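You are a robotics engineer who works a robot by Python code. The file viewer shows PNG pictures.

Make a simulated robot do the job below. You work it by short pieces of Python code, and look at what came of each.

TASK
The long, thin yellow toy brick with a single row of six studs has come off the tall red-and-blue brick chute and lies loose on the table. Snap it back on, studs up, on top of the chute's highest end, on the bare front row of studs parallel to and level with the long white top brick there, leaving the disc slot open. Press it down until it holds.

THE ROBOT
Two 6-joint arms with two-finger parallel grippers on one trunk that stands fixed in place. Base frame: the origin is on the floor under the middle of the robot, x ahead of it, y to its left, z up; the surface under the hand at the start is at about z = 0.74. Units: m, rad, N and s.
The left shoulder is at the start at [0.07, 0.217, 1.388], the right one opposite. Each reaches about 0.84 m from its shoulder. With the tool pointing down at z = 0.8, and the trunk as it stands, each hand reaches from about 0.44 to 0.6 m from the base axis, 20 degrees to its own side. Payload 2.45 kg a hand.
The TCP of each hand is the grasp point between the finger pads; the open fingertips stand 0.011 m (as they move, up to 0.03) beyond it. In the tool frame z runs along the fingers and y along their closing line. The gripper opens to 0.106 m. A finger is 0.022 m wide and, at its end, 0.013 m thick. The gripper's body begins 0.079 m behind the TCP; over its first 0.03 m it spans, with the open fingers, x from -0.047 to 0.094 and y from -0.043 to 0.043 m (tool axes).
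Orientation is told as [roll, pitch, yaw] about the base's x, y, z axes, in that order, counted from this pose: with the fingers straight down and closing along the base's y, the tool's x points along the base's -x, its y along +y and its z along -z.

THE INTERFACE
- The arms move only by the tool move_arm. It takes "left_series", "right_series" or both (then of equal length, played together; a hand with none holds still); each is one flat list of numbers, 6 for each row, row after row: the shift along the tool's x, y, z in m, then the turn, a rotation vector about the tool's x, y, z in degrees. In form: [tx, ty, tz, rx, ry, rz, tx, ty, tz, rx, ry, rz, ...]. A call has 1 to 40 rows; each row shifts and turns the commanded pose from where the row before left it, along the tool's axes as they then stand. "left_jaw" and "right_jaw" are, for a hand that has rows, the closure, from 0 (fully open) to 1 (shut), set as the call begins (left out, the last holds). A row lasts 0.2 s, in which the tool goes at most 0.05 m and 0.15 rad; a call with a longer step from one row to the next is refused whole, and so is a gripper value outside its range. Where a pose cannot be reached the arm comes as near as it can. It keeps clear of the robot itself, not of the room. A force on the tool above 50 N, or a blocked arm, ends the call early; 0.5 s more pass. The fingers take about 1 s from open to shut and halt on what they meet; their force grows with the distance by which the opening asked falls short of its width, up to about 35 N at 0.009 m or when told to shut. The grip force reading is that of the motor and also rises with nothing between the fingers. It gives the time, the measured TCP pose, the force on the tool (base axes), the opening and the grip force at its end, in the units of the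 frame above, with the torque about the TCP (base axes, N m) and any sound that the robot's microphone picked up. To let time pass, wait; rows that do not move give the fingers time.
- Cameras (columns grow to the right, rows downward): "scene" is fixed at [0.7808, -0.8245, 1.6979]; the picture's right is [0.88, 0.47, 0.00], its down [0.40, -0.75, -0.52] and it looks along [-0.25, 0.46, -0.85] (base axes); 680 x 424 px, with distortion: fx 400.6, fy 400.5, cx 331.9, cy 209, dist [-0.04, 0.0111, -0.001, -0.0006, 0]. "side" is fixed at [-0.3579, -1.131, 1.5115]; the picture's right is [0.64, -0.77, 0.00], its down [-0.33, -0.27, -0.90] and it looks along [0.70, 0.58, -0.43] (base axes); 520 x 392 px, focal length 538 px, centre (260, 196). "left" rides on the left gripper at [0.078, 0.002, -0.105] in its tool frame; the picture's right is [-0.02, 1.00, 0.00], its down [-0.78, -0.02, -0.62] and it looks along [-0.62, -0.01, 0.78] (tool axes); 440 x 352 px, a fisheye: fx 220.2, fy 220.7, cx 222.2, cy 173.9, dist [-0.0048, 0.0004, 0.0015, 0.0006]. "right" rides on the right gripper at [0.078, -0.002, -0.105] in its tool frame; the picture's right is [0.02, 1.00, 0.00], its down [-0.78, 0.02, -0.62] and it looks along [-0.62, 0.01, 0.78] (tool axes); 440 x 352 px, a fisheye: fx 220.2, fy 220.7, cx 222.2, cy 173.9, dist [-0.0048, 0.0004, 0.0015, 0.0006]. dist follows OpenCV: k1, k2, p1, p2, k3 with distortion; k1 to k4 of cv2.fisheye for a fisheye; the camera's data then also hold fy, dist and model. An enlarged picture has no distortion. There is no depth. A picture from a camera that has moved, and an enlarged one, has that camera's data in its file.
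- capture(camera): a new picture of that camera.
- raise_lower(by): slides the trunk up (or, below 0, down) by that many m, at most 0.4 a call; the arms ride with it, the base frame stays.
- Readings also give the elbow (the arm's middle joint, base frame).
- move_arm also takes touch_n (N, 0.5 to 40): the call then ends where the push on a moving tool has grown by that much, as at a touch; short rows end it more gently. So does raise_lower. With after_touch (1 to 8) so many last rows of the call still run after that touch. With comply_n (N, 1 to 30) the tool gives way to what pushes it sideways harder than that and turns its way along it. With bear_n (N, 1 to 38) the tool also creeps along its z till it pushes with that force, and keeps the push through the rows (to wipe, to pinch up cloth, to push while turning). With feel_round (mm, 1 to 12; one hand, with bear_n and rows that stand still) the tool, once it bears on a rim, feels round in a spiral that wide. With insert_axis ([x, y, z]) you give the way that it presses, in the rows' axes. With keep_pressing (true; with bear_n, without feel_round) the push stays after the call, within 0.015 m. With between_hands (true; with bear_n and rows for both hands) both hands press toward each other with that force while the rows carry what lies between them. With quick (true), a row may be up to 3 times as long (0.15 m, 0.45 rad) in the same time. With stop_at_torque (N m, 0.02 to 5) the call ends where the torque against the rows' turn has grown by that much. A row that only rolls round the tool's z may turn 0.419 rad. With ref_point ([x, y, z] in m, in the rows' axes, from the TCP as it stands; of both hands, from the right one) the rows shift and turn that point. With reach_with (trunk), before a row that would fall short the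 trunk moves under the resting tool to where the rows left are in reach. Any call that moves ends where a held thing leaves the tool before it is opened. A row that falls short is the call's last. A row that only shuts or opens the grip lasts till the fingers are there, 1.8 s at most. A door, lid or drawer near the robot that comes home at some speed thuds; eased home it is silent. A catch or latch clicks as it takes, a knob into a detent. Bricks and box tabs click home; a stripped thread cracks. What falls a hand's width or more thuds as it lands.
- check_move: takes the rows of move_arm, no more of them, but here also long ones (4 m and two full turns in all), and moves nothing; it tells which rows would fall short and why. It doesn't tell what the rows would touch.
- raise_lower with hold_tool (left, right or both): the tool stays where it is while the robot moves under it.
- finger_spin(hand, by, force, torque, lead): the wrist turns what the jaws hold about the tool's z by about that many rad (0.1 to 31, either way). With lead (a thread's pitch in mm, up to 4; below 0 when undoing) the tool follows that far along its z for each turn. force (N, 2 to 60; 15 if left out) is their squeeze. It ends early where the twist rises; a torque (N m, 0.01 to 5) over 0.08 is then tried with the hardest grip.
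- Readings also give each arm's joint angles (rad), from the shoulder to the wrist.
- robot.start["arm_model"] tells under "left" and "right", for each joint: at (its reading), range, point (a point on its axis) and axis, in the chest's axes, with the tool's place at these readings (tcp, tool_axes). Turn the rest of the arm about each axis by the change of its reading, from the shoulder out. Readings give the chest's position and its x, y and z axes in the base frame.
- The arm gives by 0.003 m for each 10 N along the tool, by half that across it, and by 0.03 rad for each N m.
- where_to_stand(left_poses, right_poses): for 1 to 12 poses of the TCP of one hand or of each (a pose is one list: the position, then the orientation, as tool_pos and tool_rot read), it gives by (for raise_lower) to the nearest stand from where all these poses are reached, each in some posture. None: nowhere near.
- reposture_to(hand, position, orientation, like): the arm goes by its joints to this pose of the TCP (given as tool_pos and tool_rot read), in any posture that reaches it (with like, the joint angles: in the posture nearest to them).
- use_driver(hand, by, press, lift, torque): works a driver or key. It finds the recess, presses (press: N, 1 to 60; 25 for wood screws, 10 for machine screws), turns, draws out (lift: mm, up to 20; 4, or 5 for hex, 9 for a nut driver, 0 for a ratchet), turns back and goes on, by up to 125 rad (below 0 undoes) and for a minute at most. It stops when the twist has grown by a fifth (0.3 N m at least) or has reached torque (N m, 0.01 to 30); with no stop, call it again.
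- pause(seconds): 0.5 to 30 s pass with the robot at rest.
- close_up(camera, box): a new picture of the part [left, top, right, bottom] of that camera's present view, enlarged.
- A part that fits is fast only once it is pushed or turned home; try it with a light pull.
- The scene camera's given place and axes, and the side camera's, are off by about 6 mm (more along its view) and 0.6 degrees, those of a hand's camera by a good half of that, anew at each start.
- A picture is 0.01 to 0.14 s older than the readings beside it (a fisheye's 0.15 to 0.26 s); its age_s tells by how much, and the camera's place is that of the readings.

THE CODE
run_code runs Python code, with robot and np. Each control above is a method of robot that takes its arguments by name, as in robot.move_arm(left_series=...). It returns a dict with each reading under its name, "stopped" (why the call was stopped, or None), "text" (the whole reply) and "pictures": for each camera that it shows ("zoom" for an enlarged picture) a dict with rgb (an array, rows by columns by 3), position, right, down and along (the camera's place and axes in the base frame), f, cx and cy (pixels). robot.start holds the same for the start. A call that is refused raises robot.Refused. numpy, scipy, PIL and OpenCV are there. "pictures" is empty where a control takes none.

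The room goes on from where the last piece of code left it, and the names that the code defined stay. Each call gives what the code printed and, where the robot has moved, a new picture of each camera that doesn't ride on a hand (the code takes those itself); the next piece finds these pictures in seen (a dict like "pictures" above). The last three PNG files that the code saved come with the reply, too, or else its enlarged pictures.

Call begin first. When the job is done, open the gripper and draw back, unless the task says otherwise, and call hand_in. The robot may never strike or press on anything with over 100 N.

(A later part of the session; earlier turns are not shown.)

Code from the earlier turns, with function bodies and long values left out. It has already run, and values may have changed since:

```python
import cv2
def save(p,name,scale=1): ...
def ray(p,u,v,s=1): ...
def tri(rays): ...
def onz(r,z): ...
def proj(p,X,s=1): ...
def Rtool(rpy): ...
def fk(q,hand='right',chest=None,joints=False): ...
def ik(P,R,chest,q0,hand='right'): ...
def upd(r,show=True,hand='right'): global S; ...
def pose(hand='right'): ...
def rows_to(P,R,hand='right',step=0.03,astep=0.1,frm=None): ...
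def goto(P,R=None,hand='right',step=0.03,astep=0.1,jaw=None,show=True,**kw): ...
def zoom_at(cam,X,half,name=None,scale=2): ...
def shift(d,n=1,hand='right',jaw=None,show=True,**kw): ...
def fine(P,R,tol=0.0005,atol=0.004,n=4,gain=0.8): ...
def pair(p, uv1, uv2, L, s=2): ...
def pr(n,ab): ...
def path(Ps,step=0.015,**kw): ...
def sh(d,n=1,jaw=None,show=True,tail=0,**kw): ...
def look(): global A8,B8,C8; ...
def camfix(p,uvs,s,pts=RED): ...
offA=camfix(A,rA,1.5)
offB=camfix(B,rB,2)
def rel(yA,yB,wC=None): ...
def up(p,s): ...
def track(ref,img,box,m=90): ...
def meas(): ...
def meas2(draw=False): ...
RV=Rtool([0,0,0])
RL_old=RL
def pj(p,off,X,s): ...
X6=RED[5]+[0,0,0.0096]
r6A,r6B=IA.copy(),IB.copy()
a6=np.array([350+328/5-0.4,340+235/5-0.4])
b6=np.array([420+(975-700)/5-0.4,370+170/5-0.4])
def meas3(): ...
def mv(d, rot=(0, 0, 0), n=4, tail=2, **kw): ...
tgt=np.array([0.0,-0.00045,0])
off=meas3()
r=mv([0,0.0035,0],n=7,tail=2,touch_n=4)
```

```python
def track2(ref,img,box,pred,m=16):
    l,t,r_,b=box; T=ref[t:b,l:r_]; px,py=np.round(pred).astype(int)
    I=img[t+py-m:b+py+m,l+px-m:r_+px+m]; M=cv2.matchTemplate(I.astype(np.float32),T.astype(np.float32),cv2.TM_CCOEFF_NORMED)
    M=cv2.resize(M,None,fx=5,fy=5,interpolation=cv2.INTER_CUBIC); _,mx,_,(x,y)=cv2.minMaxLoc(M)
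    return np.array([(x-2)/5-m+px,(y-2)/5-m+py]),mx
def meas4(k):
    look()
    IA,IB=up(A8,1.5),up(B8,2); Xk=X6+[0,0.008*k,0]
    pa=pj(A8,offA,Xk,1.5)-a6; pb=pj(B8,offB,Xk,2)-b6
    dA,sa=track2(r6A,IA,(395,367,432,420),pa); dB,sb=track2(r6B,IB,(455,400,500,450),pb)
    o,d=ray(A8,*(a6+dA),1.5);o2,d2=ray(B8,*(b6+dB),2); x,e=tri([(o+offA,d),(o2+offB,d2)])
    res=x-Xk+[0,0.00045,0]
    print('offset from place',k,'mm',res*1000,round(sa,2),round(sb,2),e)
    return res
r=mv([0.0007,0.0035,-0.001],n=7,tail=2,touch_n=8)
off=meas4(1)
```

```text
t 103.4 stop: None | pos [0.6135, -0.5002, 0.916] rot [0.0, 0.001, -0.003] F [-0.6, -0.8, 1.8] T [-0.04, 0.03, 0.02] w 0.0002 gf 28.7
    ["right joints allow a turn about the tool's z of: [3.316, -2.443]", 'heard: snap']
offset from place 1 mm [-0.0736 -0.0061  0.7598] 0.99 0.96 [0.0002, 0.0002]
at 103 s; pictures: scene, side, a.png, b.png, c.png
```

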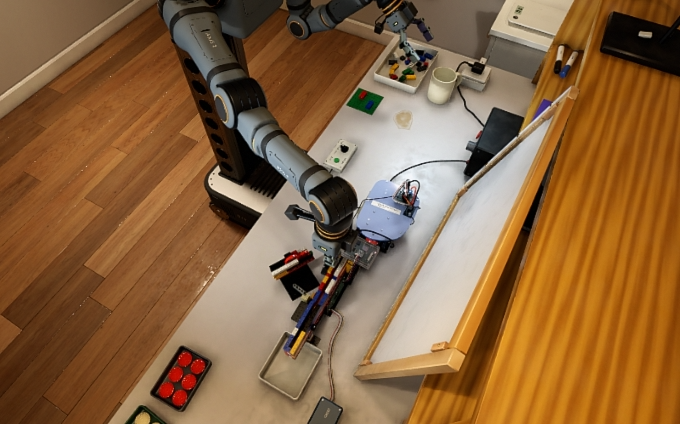

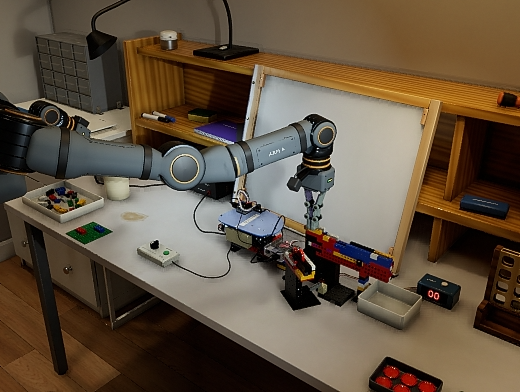

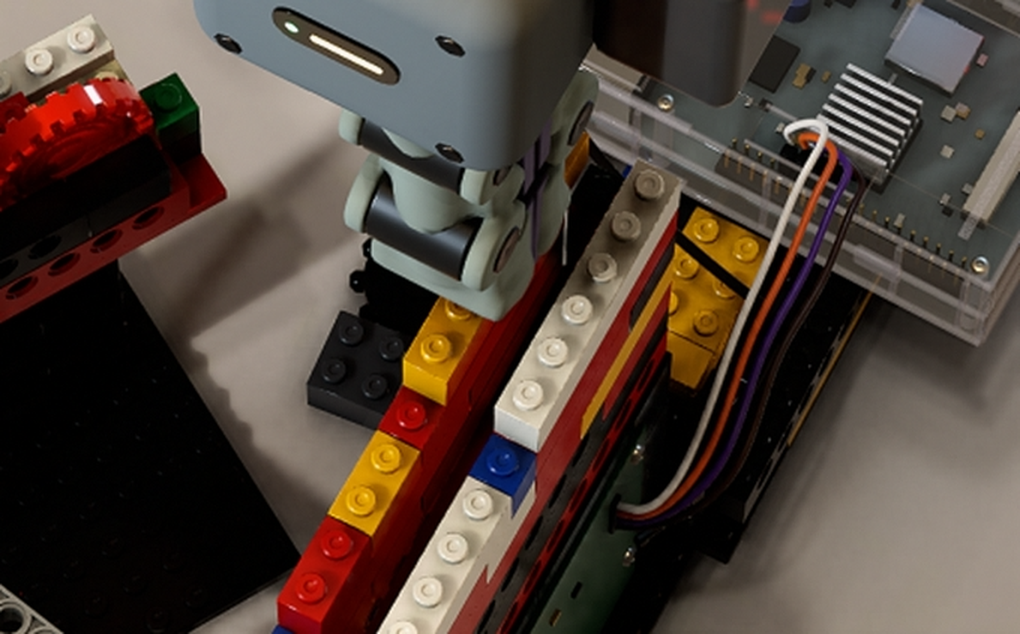

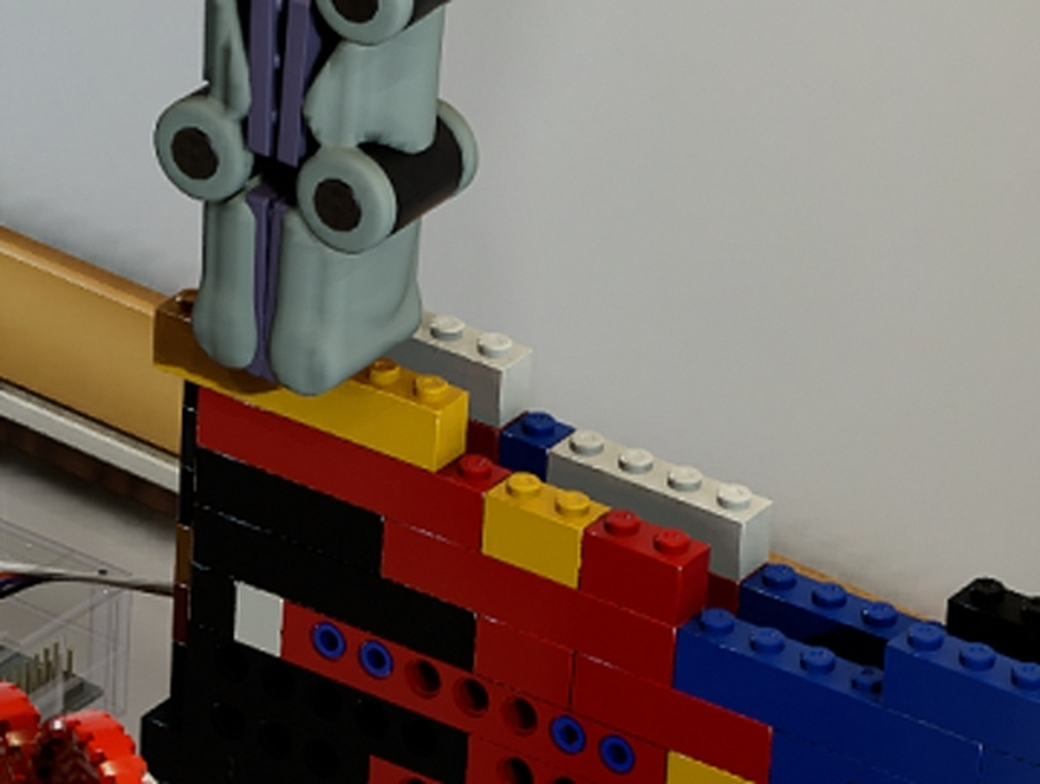

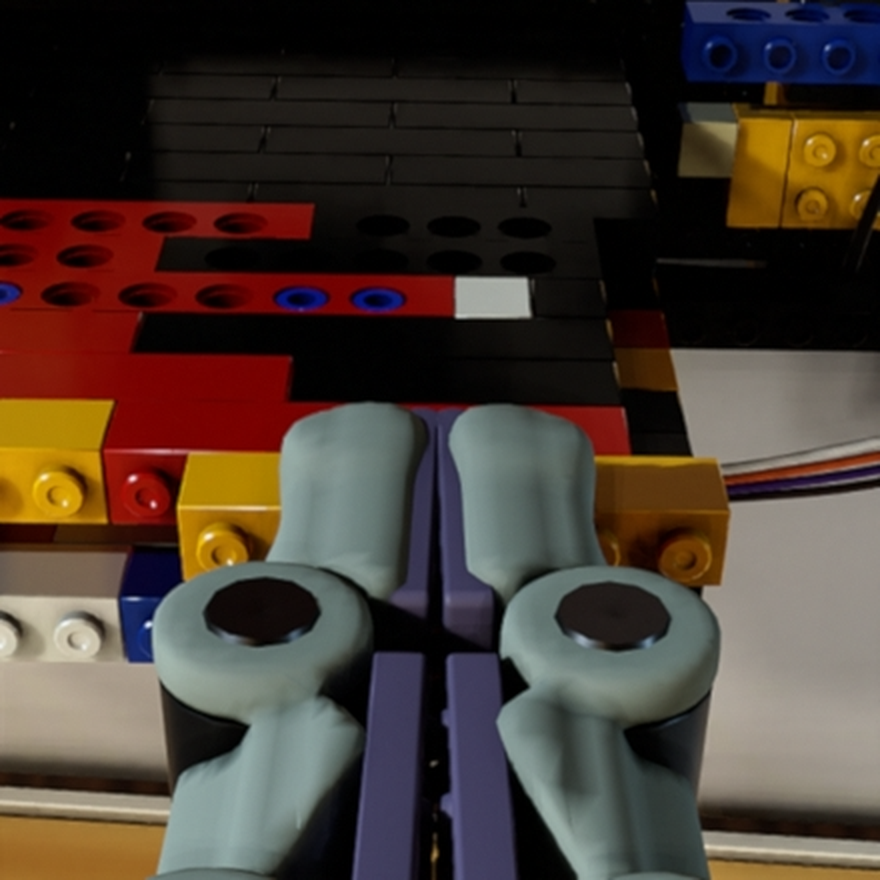

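```python
r=upd(robot.move_arm(right_series=[0]*6*10,bear_n=15))
off=meas4(1)
r=upd(robot.move_arm(right_series=[0]*6*10,bear_n=3))
off=meas4(1)
r=mv([0,-0.002,0],n=5,tail=2,touch_n=4); print(r.get('right_mean force'))
off=meas4(1)
r=mv([0,0,0.02],n=8)
off=meas4(1)
```

```text
t 105.6 stop: None | pos [0.6133, -0.5, 0.9157] rot [-0.004, -0.007, -0.003] F [0.2, -1.8, 15.1] T [-0.06, -0.07, -0.01] w 0.0002 gf 28.9
    ["right joints allow a turn about the tool's z of: [3.316, -2.443]"]
offset from place 1 mm [-0.1414 -0.0126  0.7622] 0.99 0.95 [0.0002, 0.0002]
t 107.8 stop: None | pos [0.6135, -0.5, 0.9159] rot [-0.002, 0.0, -0.002] F [0.0, -1.3, 3.8] T [0.02, -0.02, -0.03] w 0.0002 gf 29.1
    ["right joints allow a turn about the tool's z of: [3.316, -2.443]"]
offset from place 1 mm [-0.1165  0.0056  0.7465] 0.99 0.96 [0.0002, 0.0002]
t 109.5 stop: None | pos [0.6133, -0.5021, 0.9174] rot [0.0, 0.0, -0.002] F [-0.2, 1.3, 2.0] T [0.03, 0.0, 0.01] w 0.0002 gf 27.2
    ["right joints allow a turn about the tool's z of: [3.316, -2.443]"]
[0.22, 0.7, 2.07]
offset from place 1 mm [-0.1048 -0.0175  0.72  ] 0.99 0.96 [0.0002, 0.0002]
t 111.5 stop: None | pos [0.6147, -0.5009, 0.9362] rot [0.0, 0.0, -0.002] F [-0.1, -0.1, -0.5] T [0.01, -0.01, 0.01] w 0.0002 gf 26.2
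    ["right joints allow a turn about the tool's z of: [3.316, -2.443]"]
offset from place 1 mm [-0.1053  0.0727  0.804 ] 0.94 0.81 [0.0001, 0.0001]
at 112 s; pictures: scene, side, a.png, b.png, c.png
```

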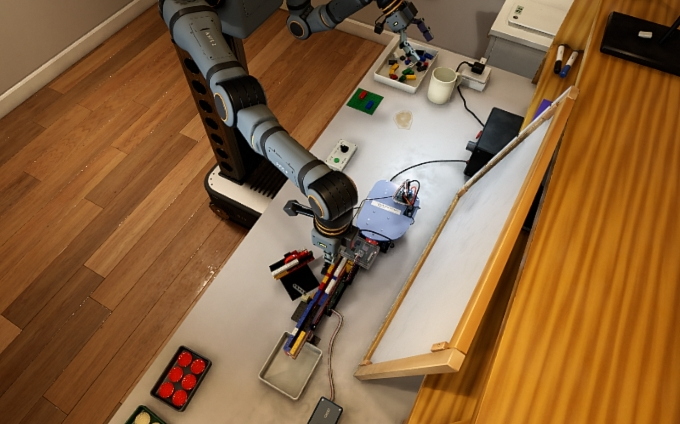

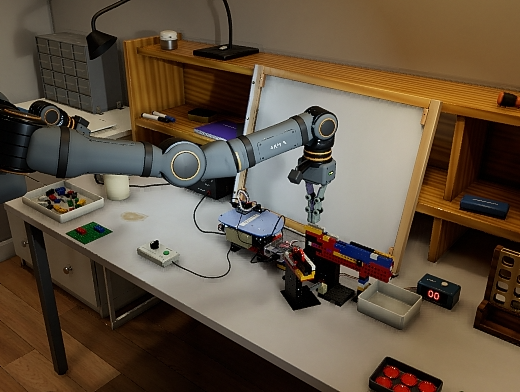

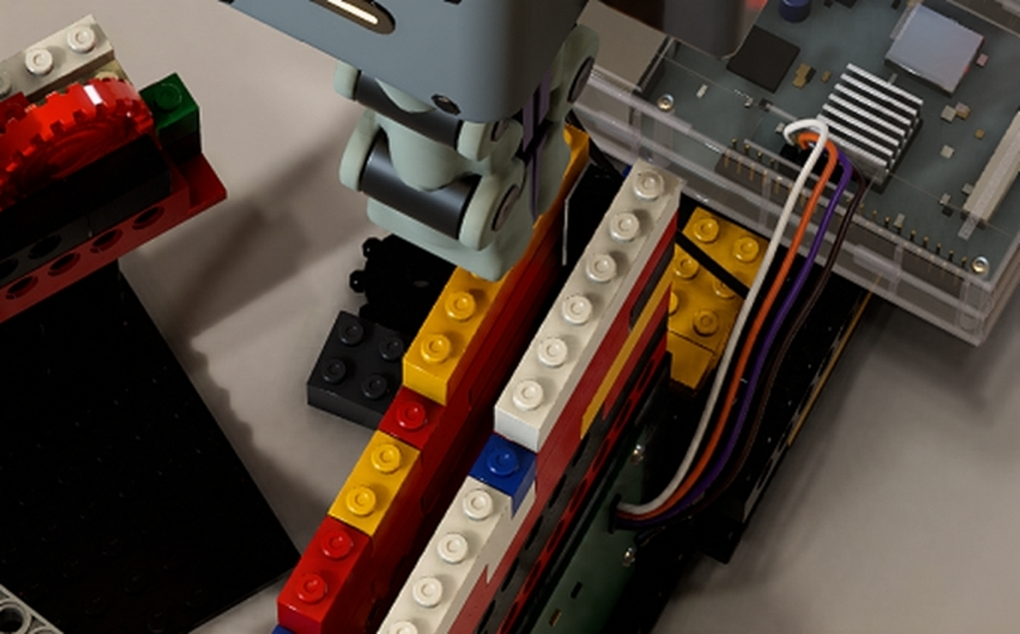

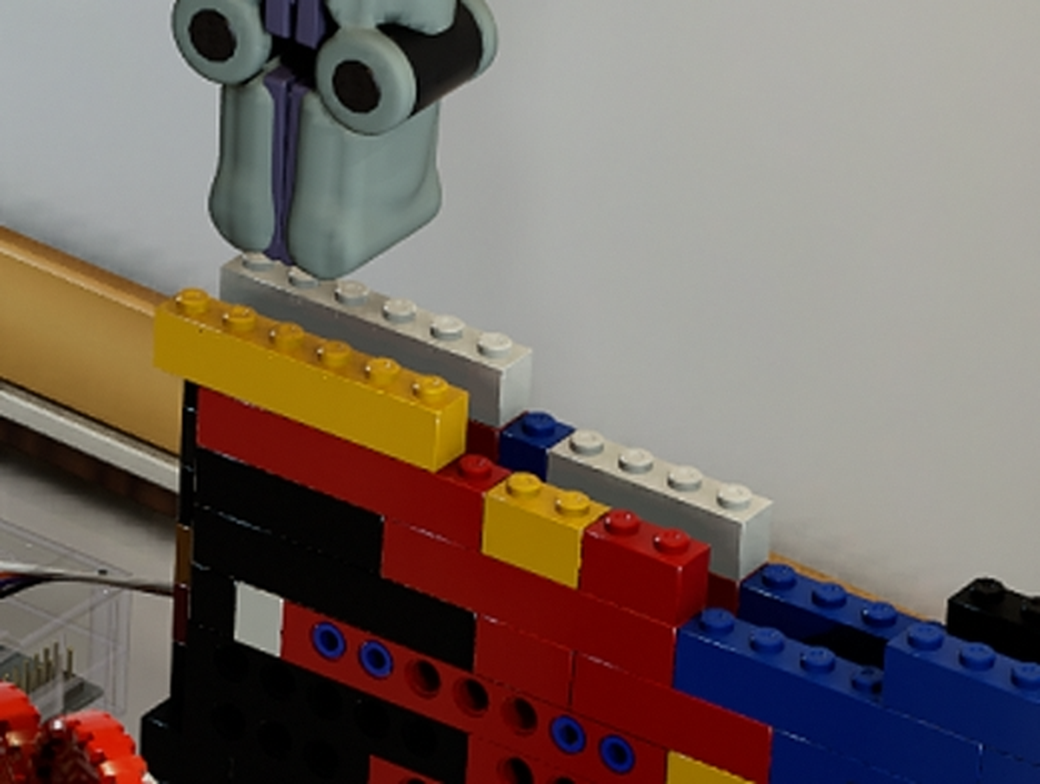

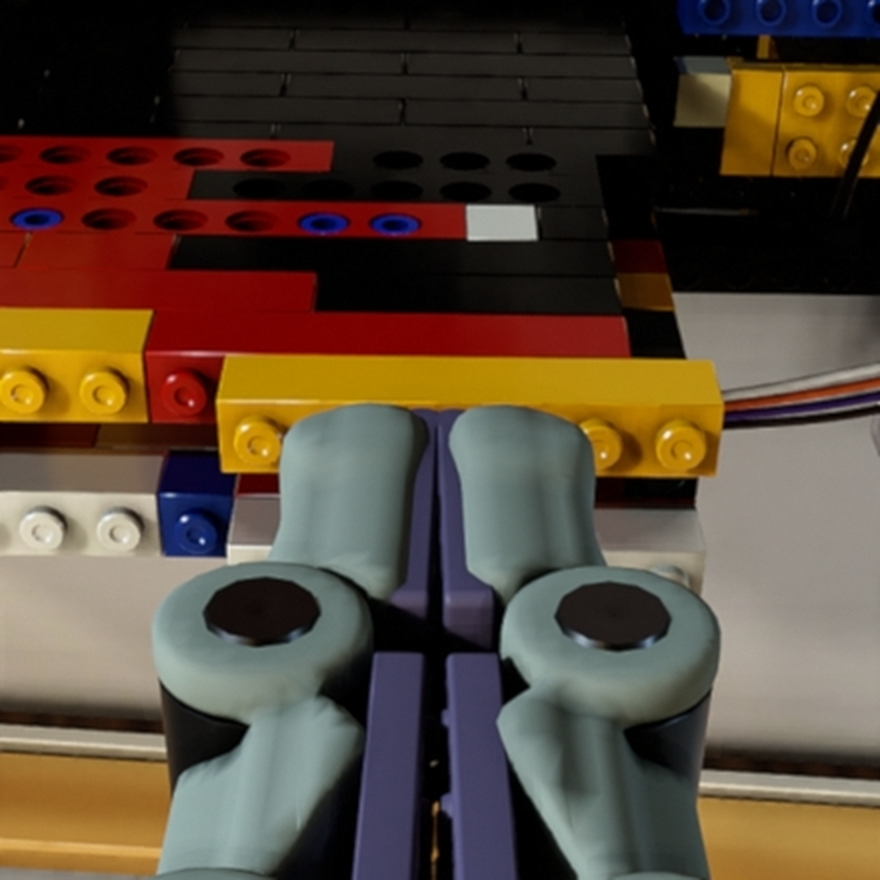

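```python
RL=RL_old
r=goto([0.58,-0.495,0.965],RL,step=0.01,astep=0.04)
r=upd(robot.raise_lower(by=0.12))
r=goto([0.47,-0.44,1.05],RL,step=0.02,jaw=0.0)
r=upd(robot.pause(seconds=2))
off=meas4(1)
z=robot.close_up(camera='side',box=[205,190,470,340])['pictures']['zoom']; save(z,'c.png',2)
```

```text
t 113.1 stop: None | pos [0.5776, -0.4948, 0.9636] rot [-0.004, -0.136, 0.004] F [1.1, 0.3, -0.2] T [0.01, 0.02, -0.03] w 0.0002 gf 26.8
    ["right joints allow a turn about the tool's z of: [3.142, -2.618]"]
t 115.1 stop: None | pos [0.5786, -0.4959, 1.0832] rot [-0.002, -0.136, 0.002] F [0.0, -0.4, 0.1] T [-0.01, 0.01, -0.04] w 0.0002 gf 26.9
t 117.1 stop: None | pos [0.4733, -0.4376, 1.0507] rot [0.001, -0.137, -0.001] F [0.4, -0.1, -0.7] T [0.04, 0.01, 0.0] w 0.1063 gf 0.0
    ["right joints allow a turn about the tool's z of: [2.793, -3.142]"]
t 119.1 stop: None | pos [0.4731, -0.4379, 1.0509] rot [0.002, -0.137, -0.002] F [-0.6, 0.8, 0.8] T [0.02, 0.03, 0.0] w 0.1063 gf 0.1
offset from place 1 mm [-0.0899  0.1063  0.9515] 0.74 0.64 [0.0001, 0.0001]
at 119 s; pictures: scene, side, a.png, b.png, c.png
```

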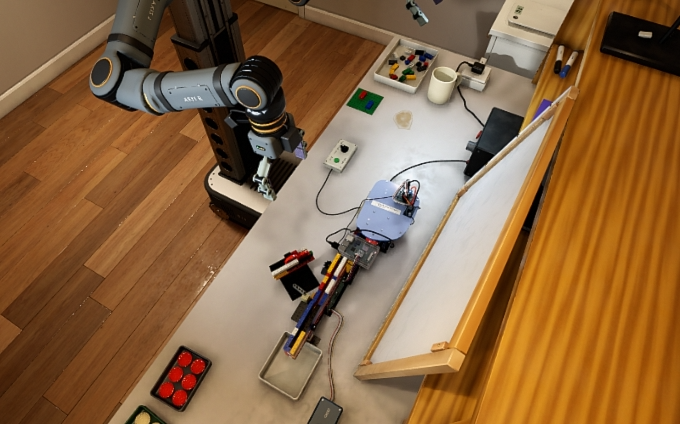

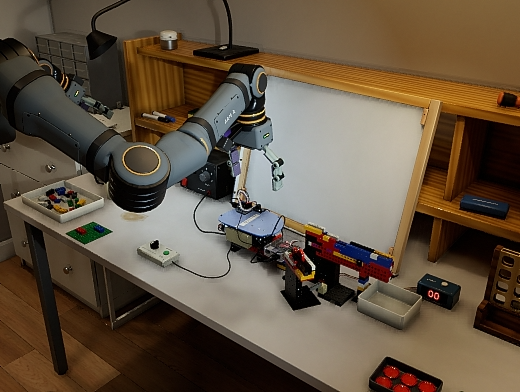

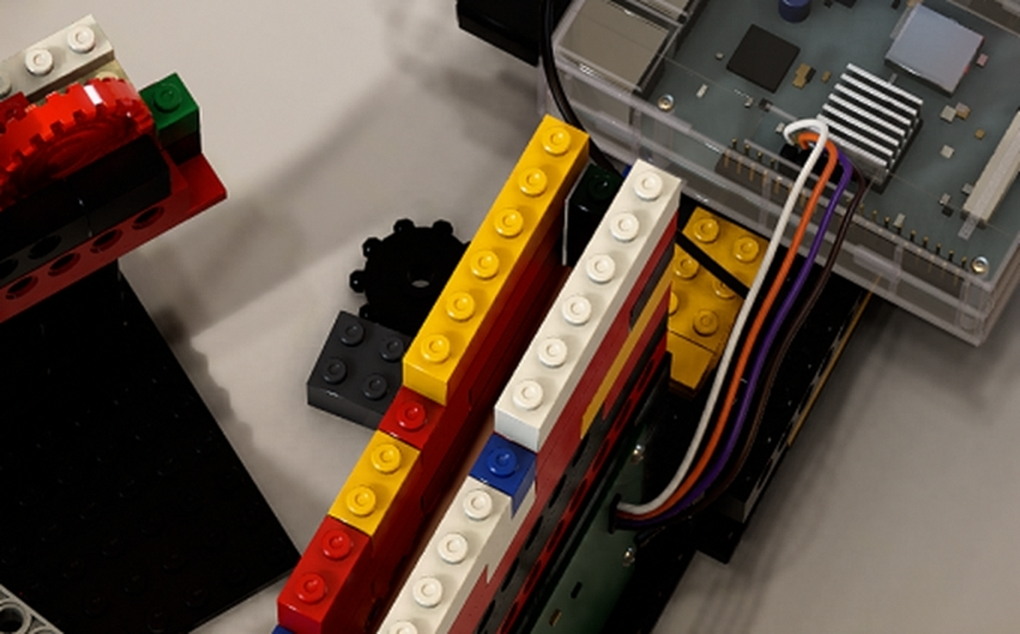

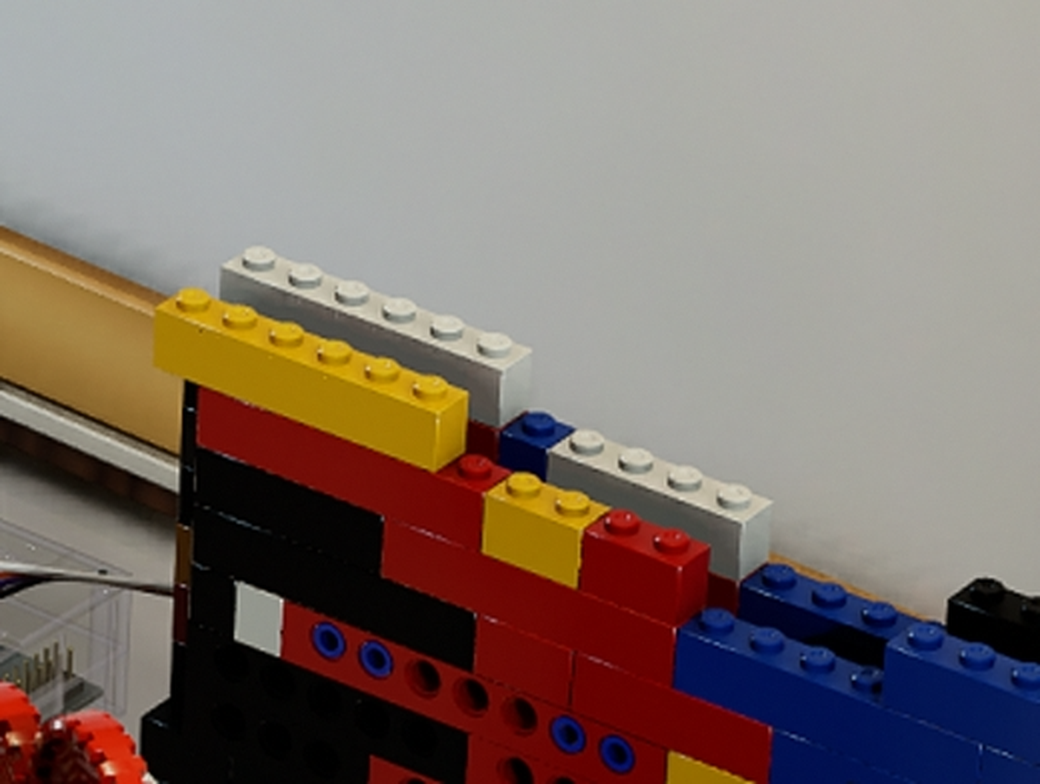

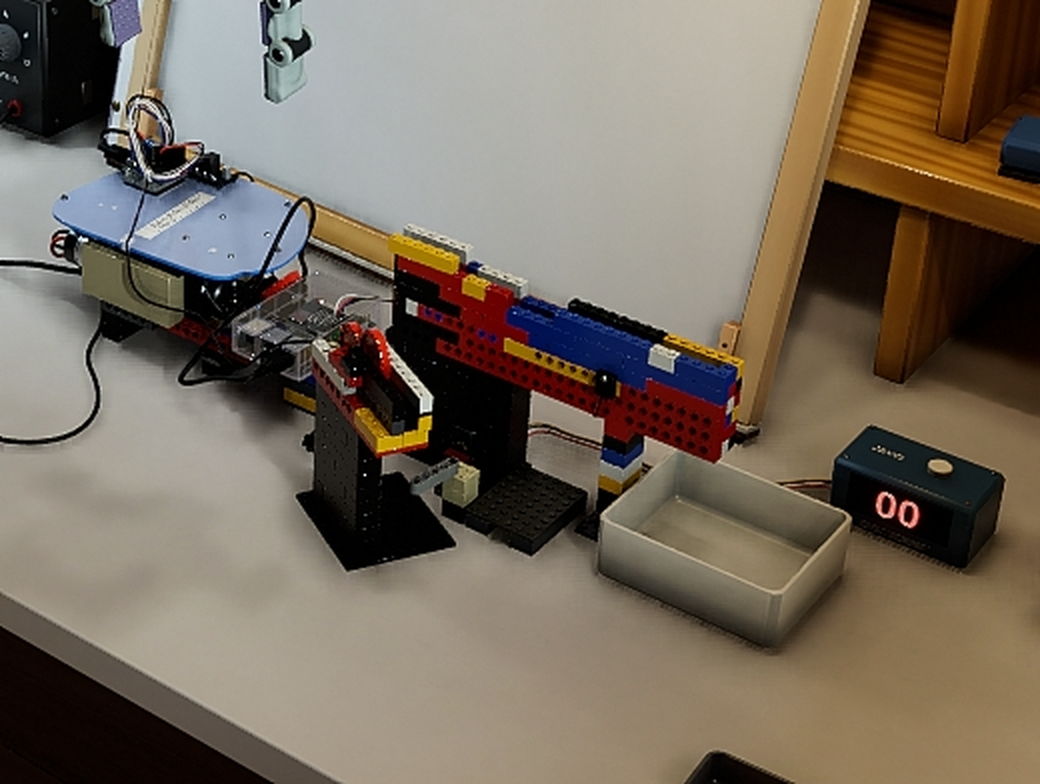

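Request:
hand_in()

```text
Handed in.
```

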